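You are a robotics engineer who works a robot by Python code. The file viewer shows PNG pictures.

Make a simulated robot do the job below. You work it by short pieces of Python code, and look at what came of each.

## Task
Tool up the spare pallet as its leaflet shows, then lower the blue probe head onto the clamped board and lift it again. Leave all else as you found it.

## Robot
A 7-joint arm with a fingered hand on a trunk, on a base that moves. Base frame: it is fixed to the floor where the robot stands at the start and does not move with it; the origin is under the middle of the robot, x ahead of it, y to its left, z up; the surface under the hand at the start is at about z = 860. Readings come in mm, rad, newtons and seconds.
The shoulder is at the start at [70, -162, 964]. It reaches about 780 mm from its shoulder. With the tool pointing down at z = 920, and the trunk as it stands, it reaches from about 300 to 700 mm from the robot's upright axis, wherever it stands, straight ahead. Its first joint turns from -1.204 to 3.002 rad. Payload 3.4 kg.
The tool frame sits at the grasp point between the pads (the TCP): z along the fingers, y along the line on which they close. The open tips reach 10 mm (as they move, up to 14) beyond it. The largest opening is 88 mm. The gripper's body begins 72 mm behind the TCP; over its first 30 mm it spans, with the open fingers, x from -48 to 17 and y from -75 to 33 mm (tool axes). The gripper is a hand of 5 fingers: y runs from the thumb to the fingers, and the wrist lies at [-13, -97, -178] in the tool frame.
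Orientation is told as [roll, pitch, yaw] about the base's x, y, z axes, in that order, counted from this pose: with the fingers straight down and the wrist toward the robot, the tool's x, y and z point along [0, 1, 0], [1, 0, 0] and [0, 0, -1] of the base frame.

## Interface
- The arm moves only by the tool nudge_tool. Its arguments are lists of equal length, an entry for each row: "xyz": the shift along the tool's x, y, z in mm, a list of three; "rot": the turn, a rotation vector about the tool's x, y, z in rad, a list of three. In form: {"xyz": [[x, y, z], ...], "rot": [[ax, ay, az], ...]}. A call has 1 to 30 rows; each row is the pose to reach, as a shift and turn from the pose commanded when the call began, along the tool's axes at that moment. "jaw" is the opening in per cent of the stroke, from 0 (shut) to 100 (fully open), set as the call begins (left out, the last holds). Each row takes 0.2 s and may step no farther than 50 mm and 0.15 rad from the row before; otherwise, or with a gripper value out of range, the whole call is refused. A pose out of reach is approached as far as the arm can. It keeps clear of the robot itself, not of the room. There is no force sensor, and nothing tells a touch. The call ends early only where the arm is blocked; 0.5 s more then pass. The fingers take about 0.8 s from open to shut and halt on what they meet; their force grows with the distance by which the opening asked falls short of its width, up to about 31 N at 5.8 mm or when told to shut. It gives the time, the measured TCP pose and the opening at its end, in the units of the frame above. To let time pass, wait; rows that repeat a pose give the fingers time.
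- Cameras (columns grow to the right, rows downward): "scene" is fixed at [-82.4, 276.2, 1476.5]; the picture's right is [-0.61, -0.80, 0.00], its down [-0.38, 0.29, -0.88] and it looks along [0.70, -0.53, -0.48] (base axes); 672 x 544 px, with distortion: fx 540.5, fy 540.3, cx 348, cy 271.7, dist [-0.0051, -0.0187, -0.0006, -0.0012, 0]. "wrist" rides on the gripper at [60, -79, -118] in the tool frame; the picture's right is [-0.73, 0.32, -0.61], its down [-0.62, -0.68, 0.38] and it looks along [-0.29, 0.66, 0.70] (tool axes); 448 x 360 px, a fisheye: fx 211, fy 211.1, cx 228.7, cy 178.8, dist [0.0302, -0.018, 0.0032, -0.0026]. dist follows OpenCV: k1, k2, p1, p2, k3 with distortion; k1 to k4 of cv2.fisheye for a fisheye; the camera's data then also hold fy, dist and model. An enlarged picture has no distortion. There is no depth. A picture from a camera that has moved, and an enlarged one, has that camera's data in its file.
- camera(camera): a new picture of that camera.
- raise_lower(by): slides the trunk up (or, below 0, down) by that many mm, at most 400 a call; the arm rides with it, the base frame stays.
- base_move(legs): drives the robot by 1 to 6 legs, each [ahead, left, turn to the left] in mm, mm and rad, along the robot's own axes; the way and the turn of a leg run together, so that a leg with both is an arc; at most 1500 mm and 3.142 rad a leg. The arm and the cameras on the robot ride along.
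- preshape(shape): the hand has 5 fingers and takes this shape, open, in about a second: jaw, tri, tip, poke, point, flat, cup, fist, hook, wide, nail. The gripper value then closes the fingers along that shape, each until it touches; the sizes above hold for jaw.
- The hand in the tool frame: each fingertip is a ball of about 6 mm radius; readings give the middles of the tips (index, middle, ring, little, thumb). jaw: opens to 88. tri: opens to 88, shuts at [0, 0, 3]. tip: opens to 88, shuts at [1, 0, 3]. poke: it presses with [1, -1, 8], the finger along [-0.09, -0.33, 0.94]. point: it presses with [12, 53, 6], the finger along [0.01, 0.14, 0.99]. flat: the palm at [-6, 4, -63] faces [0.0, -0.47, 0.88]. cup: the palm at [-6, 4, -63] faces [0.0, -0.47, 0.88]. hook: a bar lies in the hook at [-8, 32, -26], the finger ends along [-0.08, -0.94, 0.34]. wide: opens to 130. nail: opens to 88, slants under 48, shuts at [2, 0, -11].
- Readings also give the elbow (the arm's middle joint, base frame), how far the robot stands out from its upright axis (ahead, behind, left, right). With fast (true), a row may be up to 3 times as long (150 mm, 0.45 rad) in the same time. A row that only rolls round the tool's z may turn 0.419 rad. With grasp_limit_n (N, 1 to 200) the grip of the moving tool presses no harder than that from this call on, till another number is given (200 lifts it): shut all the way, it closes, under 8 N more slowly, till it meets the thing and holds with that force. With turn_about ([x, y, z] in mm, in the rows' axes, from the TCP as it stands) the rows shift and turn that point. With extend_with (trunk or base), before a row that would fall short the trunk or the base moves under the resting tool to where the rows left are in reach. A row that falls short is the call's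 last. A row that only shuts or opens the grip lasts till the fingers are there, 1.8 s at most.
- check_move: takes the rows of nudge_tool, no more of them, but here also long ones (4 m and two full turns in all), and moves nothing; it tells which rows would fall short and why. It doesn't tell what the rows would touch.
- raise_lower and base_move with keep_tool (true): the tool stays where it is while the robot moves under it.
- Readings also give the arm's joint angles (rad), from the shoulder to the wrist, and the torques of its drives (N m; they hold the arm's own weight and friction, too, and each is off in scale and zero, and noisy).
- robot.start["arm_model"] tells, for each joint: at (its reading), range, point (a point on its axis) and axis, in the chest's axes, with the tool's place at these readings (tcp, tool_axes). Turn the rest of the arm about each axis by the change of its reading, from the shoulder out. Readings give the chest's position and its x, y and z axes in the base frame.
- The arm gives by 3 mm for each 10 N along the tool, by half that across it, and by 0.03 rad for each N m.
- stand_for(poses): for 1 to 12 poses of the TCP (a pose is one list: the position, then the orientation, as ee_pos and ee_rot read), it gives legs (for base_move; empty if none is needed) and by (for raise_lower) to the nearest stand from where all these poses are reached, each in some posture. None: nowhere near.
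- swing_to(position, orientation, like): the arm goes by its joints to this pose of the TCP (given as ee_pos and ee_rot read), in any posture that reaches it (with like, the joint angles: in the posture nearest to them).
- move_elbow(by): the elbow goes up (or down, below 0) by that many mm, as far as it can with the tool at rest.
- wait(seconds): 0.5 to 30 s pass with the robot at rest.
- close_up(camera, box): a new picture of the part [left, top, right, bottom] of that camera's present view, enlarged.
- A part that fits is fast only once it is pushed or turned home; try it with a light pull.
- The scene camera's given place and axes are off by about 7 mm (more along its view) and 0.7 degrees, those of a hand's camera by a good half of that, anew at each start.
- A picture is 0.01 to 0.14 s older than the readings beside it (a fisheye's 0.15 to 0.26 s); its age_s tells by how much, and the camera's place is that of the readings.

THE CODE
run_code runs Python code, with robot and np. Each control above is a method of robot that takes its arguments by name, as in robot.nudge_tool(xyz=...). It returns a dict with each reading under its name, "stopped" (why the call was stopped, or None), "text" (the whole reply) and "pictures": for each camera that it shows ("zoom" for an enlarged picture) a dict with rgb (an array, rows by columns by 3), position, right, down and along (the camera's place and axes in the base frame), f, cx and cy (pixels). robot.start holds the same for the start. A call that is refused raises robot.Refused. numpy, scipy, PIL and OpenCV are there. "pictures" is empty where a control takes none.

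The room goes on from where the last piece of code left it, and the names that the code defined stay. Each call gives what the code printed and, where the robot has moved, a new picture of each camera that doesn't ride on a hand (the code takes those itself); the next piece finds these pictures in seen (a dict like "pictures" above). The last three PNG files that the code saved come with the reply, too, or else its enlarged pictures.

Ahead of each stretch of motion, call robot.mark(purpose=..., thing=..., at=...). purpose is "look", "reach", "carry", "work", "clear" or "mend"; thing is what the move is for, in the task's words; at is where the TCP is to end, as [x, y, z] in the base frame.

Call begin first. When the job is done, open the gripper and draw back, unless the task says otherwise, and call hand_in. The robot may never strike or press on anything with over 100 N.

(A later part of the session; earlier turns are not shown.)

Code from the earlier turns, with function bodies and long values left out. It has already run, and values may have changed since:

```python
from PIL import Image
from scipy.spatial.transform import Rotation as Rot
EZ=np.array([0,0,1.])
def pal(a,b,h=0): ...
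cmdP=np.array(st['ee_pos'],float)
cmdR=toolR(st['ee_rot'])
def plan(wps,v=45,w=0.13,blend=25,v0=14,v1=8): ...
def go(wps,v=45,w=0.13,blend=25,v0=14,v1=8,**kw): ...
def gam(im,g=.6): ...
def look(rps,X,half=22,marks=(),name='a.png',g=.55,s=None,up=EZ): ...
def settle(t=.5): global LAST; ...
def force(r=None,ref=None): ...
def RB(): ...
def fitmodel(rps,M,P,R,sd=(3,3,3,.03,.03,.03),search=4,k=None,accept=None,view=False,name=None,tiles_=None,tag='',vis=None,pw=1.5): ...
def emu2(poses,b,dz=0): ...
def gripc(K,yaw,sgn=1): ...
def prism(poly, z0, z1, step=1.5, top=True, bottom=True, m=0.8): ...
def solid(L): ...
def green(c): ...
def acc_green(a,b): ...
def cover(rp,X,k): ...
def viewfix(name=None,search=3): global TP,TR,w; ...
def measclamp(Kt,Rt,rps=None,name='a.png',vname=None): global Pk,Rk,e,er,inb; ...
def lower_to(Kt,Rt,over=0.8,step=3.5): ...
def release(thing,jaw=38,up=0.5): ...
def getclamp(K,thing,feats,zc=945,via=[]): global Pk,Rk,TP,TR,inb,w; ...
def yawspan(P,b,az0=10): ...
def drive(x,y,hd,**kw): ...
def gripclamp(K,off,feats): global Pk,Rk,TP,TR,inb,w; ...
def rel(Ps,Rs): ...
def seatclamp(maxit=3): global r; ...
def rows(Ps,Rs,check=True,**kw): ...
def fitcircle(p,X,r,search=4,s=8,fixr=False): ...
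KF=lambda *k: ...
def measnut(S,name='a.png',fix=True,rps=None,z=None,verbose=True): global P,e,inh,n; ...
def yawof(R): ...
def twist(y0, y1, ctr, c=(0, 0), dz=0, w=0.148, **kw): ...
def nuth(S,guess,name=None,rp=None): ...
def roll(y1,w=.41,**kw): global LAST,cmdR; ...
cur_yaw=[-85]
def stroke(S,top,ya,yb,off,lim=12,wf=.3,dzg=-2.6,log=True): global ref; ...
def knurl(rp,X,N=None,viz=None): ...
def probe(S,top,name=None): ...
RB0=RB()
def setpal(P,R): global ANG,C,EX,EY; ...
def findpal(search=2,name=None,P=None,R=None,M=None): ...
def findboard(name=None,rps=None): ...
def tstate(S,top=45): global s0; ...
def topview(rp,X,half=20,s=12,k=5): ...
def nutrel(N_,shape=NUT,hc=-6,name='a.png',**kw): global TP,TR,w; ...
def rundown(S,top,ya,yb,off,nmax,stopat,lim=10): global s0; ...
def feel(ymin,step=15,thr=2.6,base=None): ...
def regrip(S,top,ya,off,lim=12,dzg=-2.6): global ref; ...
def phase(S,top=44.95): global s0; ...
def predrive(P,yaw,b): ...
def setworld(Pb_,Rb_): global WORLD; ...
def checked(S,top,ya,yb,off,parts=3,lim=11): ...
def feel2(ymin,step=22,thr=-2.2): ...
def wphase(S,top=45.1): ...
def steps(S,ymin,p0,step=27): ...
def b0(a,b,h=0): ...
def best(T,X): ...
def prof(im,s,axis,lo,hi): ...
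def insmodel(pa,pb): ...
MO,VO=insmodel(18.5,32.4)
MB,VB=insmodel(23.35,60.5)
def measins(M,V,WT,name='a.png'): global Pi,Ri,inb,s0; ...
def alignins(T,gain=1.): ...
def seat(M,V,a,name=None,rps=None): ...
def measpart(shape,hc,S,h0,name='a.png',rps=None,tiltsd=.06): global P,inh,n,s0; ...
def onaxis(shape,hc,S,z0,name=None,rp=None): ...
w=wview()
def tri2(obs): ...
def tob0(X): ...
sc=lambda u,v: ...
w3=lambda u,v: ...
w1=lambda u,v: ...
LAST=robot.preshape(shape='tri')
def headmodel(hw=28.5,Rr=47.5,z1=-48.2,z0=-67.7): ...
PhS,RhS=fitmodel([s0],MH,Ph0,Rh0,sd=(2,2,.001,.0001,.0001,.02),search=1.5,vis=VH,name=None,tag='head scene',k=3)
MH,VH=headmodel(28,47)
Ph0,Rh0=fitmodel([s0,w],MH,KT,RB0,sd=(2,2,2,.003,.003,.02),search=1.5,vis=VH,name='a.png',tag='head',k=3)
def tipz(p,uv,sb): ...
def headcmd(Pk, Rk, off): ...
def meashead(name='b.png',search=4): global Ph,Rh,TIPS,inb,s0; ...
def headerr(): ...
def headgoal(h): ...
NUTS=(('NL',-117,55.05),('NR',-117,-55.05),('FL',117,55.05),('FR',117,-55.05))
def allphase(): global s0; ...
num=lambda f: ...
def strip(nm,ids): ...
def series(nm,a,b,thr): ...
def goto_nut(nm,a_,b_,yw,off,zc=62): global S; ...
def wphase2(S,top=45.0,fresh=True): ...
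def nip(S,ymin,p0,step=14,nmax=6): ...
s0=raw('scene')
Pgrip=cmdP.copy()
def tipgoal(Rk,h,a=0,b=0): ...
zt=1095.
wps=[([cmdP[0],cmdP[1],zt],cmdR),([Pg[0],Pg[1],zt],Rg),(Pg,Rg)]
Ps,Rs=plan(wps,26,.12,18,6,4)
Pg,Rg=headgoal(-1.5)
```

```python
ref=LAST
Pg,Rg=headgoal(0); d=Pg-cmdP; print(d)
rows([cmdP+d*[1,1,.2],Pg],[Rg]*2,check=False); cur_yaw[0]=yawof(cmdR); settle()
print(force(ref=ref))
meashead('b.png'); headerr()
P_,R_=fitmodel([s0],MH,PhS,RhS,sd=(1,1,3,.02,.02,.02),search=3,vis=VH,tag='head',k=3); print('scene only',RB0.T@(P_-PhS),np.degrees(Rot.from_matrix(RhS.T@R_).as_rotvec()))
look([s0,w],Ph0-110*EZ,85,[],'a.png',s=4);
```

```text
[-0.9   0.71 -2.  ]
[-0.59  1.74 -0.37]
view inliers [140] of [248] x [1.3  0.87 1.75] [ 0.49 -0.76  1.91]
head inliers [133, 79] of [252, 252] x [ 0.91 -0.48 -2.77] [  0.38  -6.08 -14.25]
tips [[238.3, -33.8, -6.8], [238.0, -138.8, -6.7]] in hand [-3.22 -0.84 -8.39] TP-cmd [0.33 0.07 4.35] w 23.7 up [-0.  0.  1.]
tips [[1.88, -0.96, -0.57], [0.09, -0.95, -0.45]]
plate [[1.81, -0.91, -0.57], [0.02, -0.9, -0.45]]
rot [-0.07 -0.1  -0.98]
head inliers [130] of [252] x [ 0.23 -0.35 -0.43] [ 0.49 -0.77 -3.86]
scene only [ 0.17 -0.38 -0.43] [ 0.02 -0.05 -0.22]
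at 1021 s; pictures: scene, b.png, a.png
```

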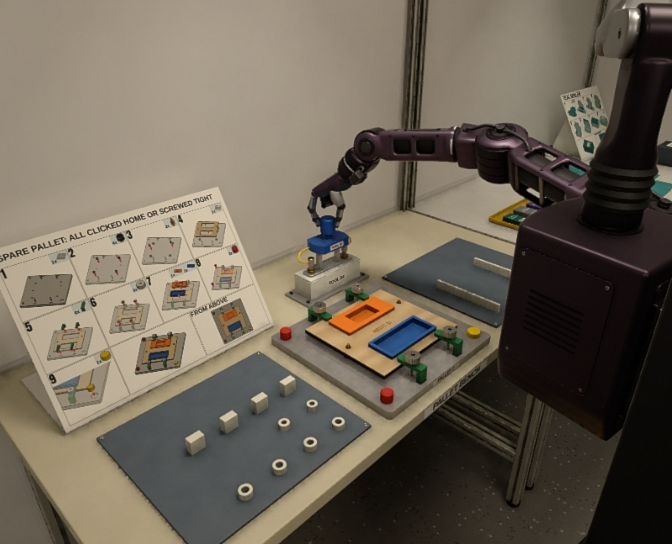

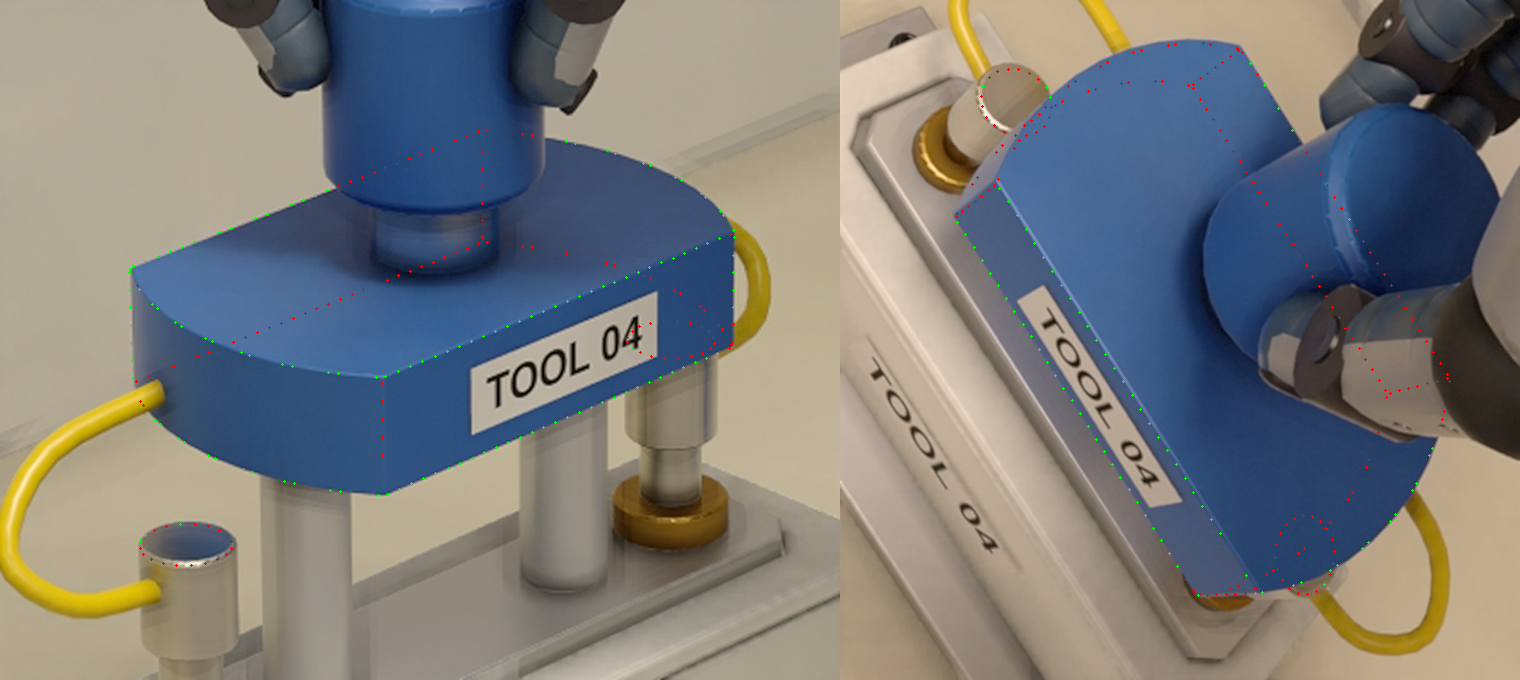

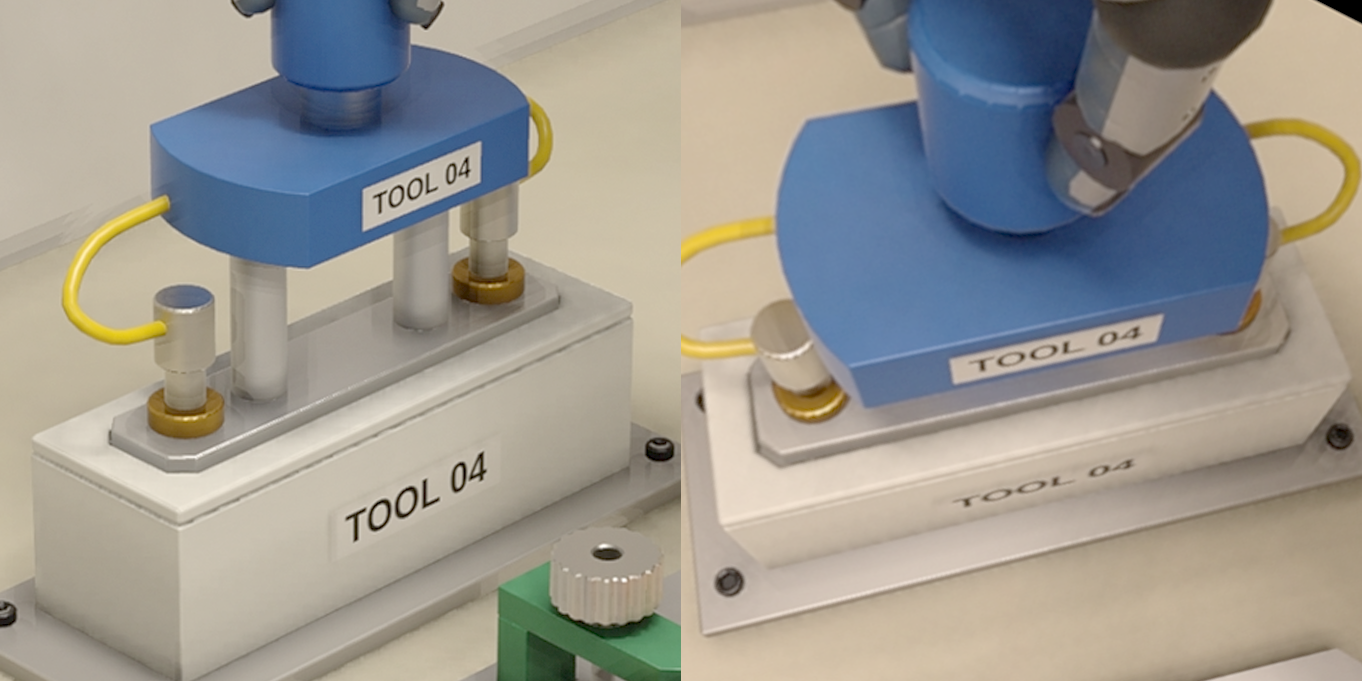

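```python
Pe=np.array([560.,-500,1085])
robot.mark(purpose='clear',thing='blue probe head',at=Pe.tolist())
rows([cmdP+1.5*EZ],[cmdR],jaw=72); print(LAST['width'])
go([(cmdP+[0,0,58],cmdR),(Pe,20)],v=45,blend=20,jaw=100); cur_yaw[0]=20; settle()
im=allphase(); Image.fromarray(im).save('b.png'); findpal()
P_,R_=fitmodel([s0],MH,PhS,RhS,sd=(1,1,3,.02,.02,.02),search=3,vis=VH,tag='head',k=3); print('head',RB0.T@(P_-PhS),np.degrees(Rot.from_matrix(RhS.T@R_).as_rotvec()))
look([s0],pal(0,0,20),200,[],'a.png',s=3);
```

```text
36.6
t 1025.0 pos [560.8, -500.1, 1085.4] rot [0.005, 0.001, 0.352] w 87.6 stopped None
t 1025.5 [3.8, -4.7, 5.2, -2.5]
pallet inliers [322] of [434] x [ 0. -0.  0.] [-0.    0.    0.03]
pallet moved 0.01 mm 0.00 deg; from start a -6.3 b 7.9 turn -0.62
head inliers [131] of [252] x [ 0.24 -0.36 -0.44] [ 0.28 -0.99 -5.99]
head [ 0.18 -0.39 -0.44] [ 0.01 -0.06 -0.34]
at 1026 s; pictures: scene, b.png, a.png
```

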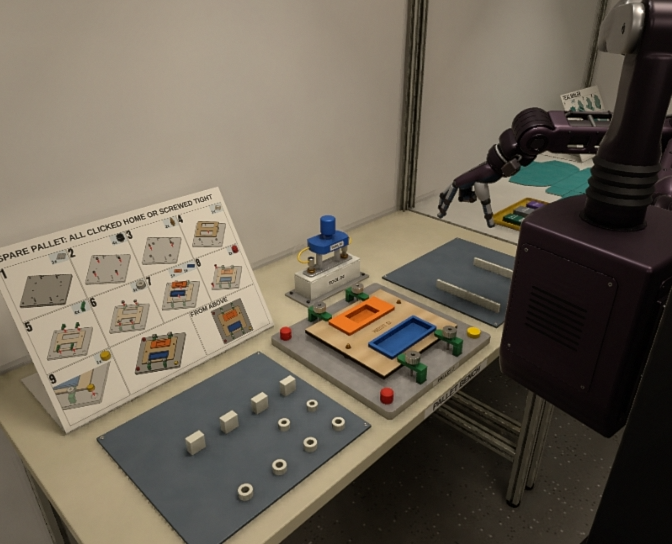

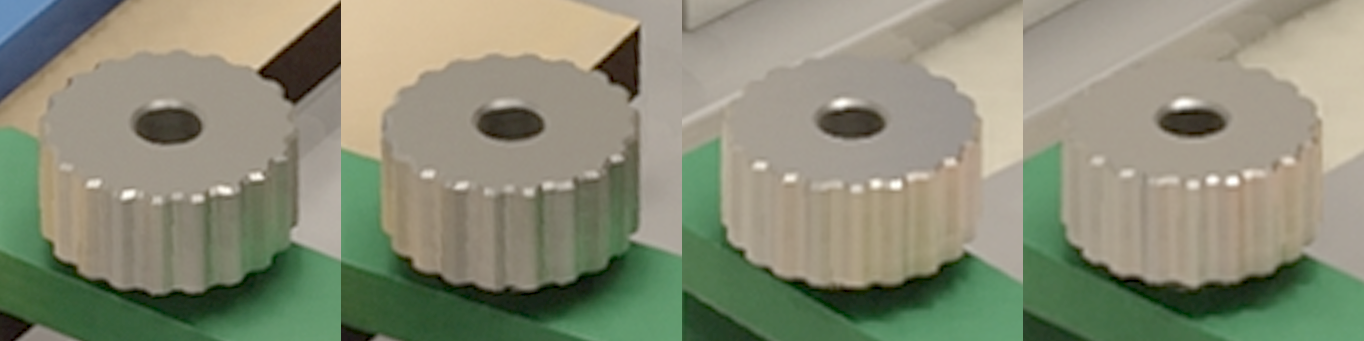

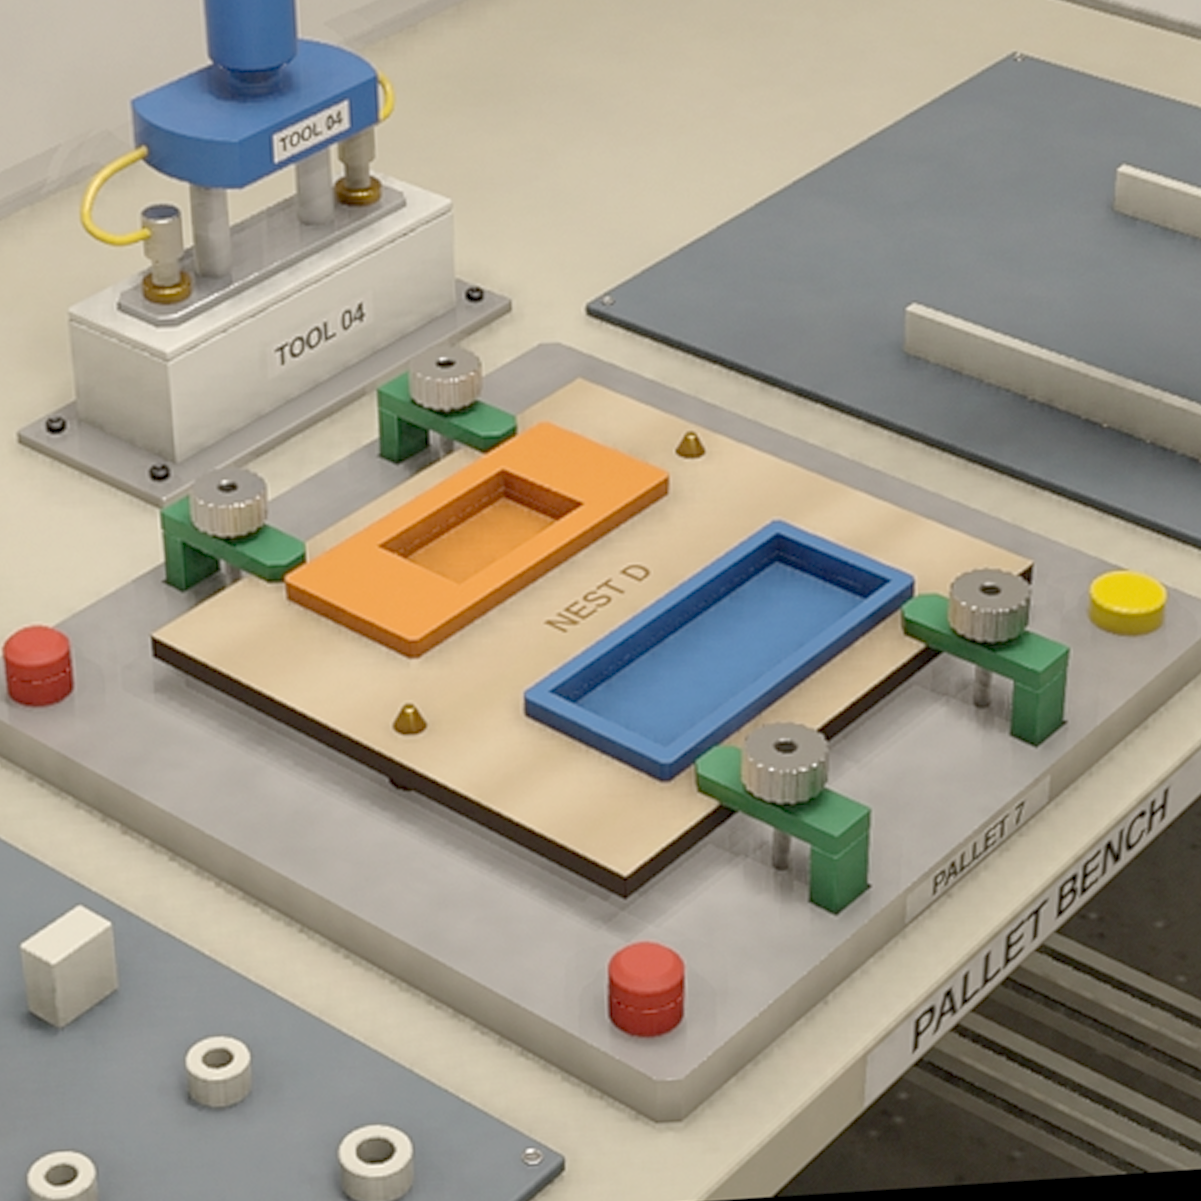

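```python
findboard()
seat(MB,VB,-52.4,rps=[s0]); seat(MO,VO,52.4,rps=[s0])
print([nuth(pal(a,b),44.9)[:2] for n,a,b in NUTS])
r=robot.close_up(camera='scene',box=[0,185,290,435]); Image.fromarray(gam(r['pictures']['zoom']['rgb'],.7)).resize((1344,1158),Image.LANCZOS).save('a.png')
r=robot.close_up(camera='scene',box=[110,290,270,400]); Image.fromarray(gam(r['pictures']['zoom']['rgb'],.7)).resize((1280,880),Image.LANCZOS).save('b.png')
Image.fromarray(np.hstack([robot.start['pictures']['scene']['rgb'],s0['rgb']])).save('c.png')
```

```text
board inliers [186] of [442] x [ 0.02  0.05 -0.29] [-1.5  -0.17 -0.25]
board [ 0.03  0.05 20.71] [-0.09  0.   -0.01] over buttons FL FR NL NR [20.58, 20.84, 20.59, 20.85]
insert inliers [281] of [388] x [ 0.33  0.19 -0.79] [1.04 0.5  2.92]
  -> [-52.04   0.14  28.51] [0.06 0.02 0.17]
insert inliers [265] of [334] x [-0.12 -0.3  -0.67] [2.34 0.15 3.85]
  -> [52.23 -0.28 28.63] [ 0.13 -0.01  0.22]
[(44.86, array([0.01, 0.01])), (44.89, array([-0.08, -0.07])), (44.94, array([0.01, 0.02])), (44.94, array([0.16, 0.2 ]))]
at 1026 s; pictures: a.png, b.png, c.png
```

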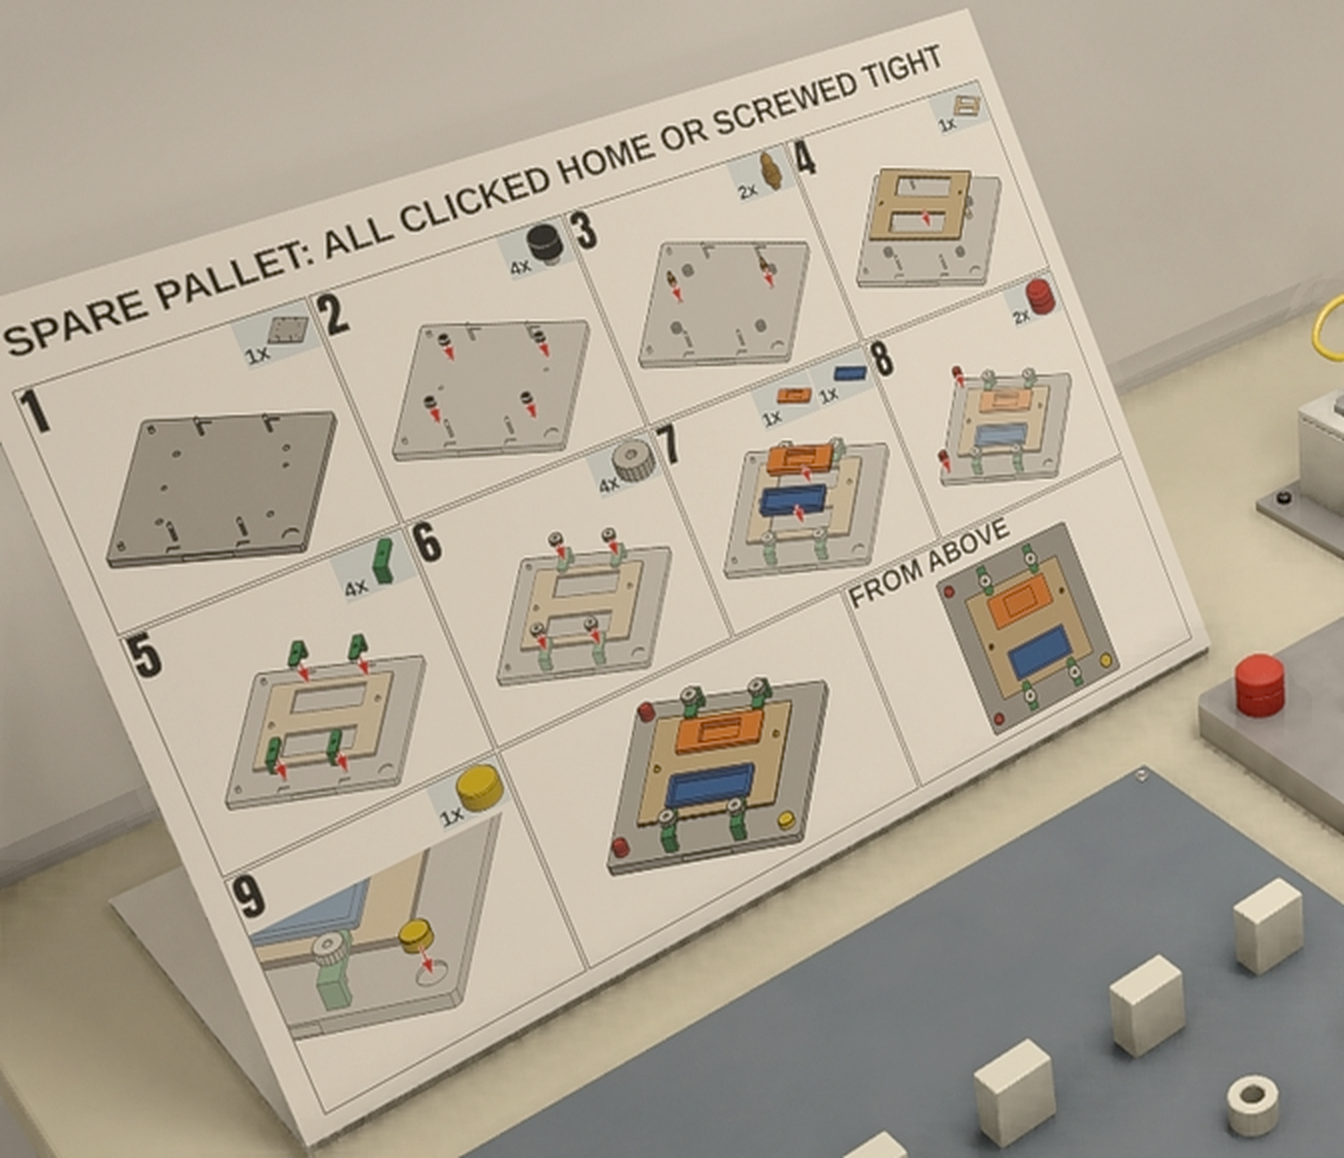

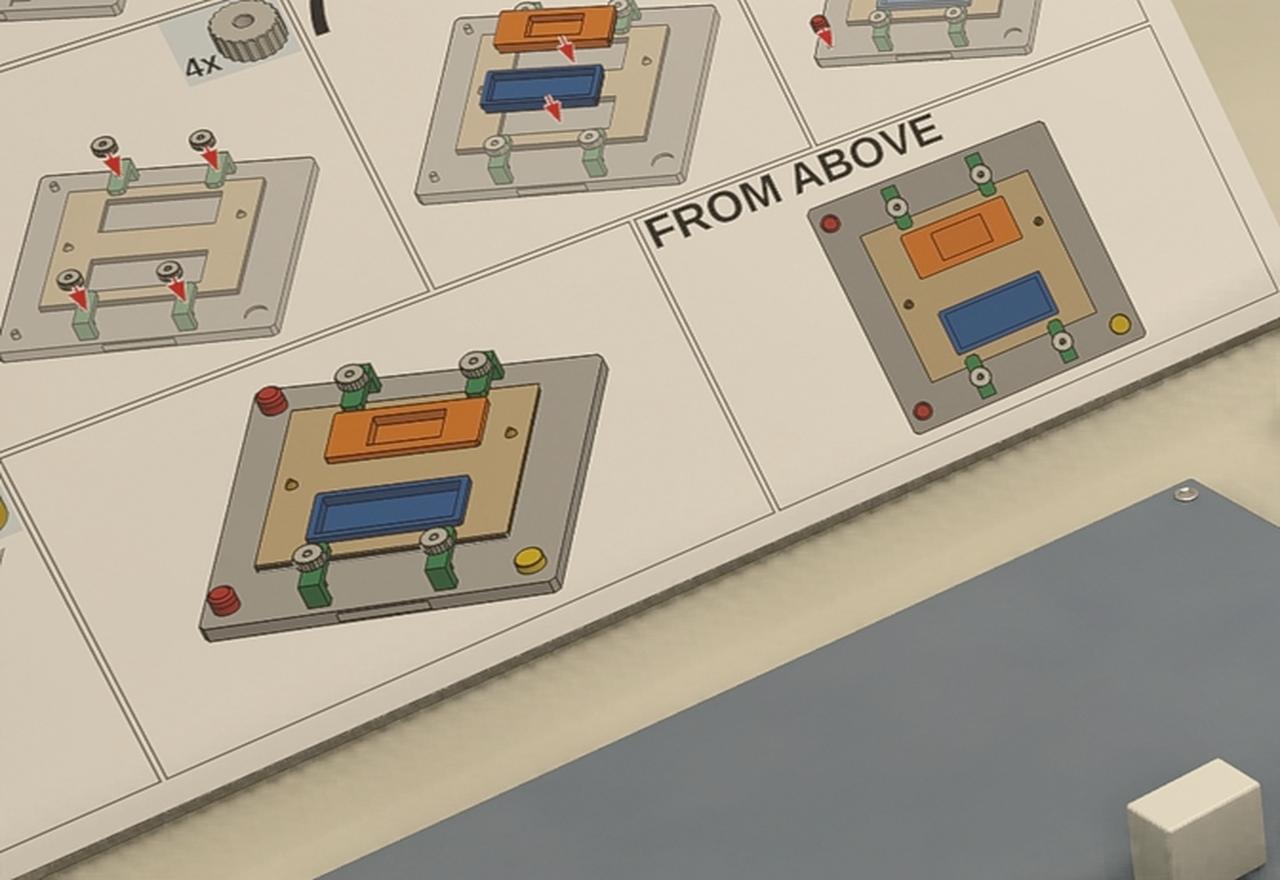

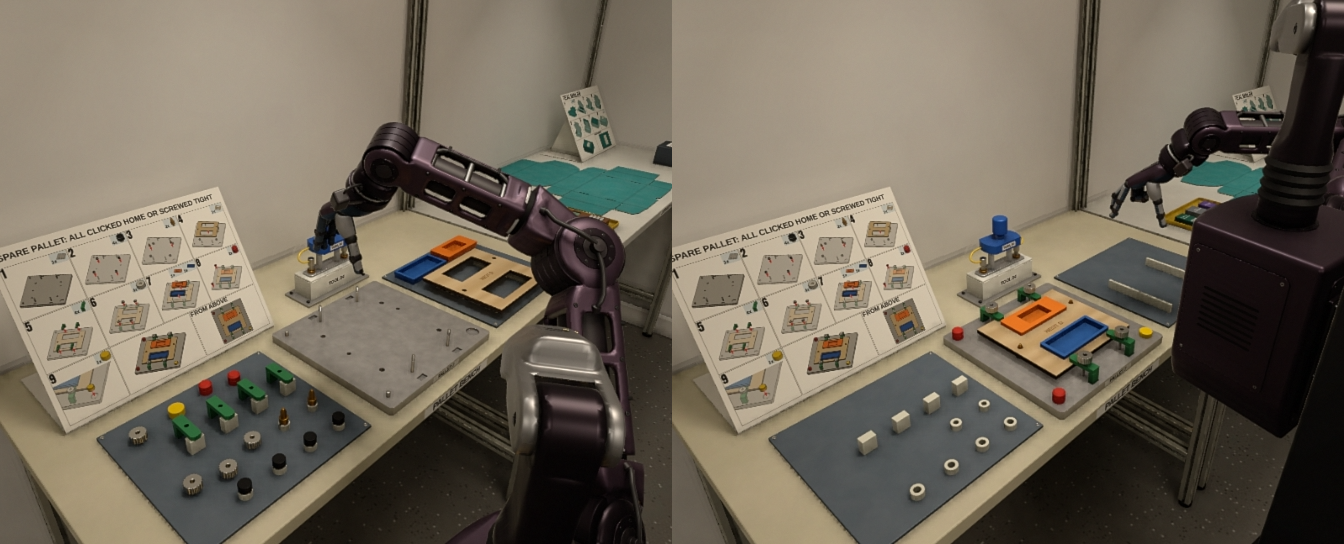

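Request:
hand_in()

```text
Handed in.
```

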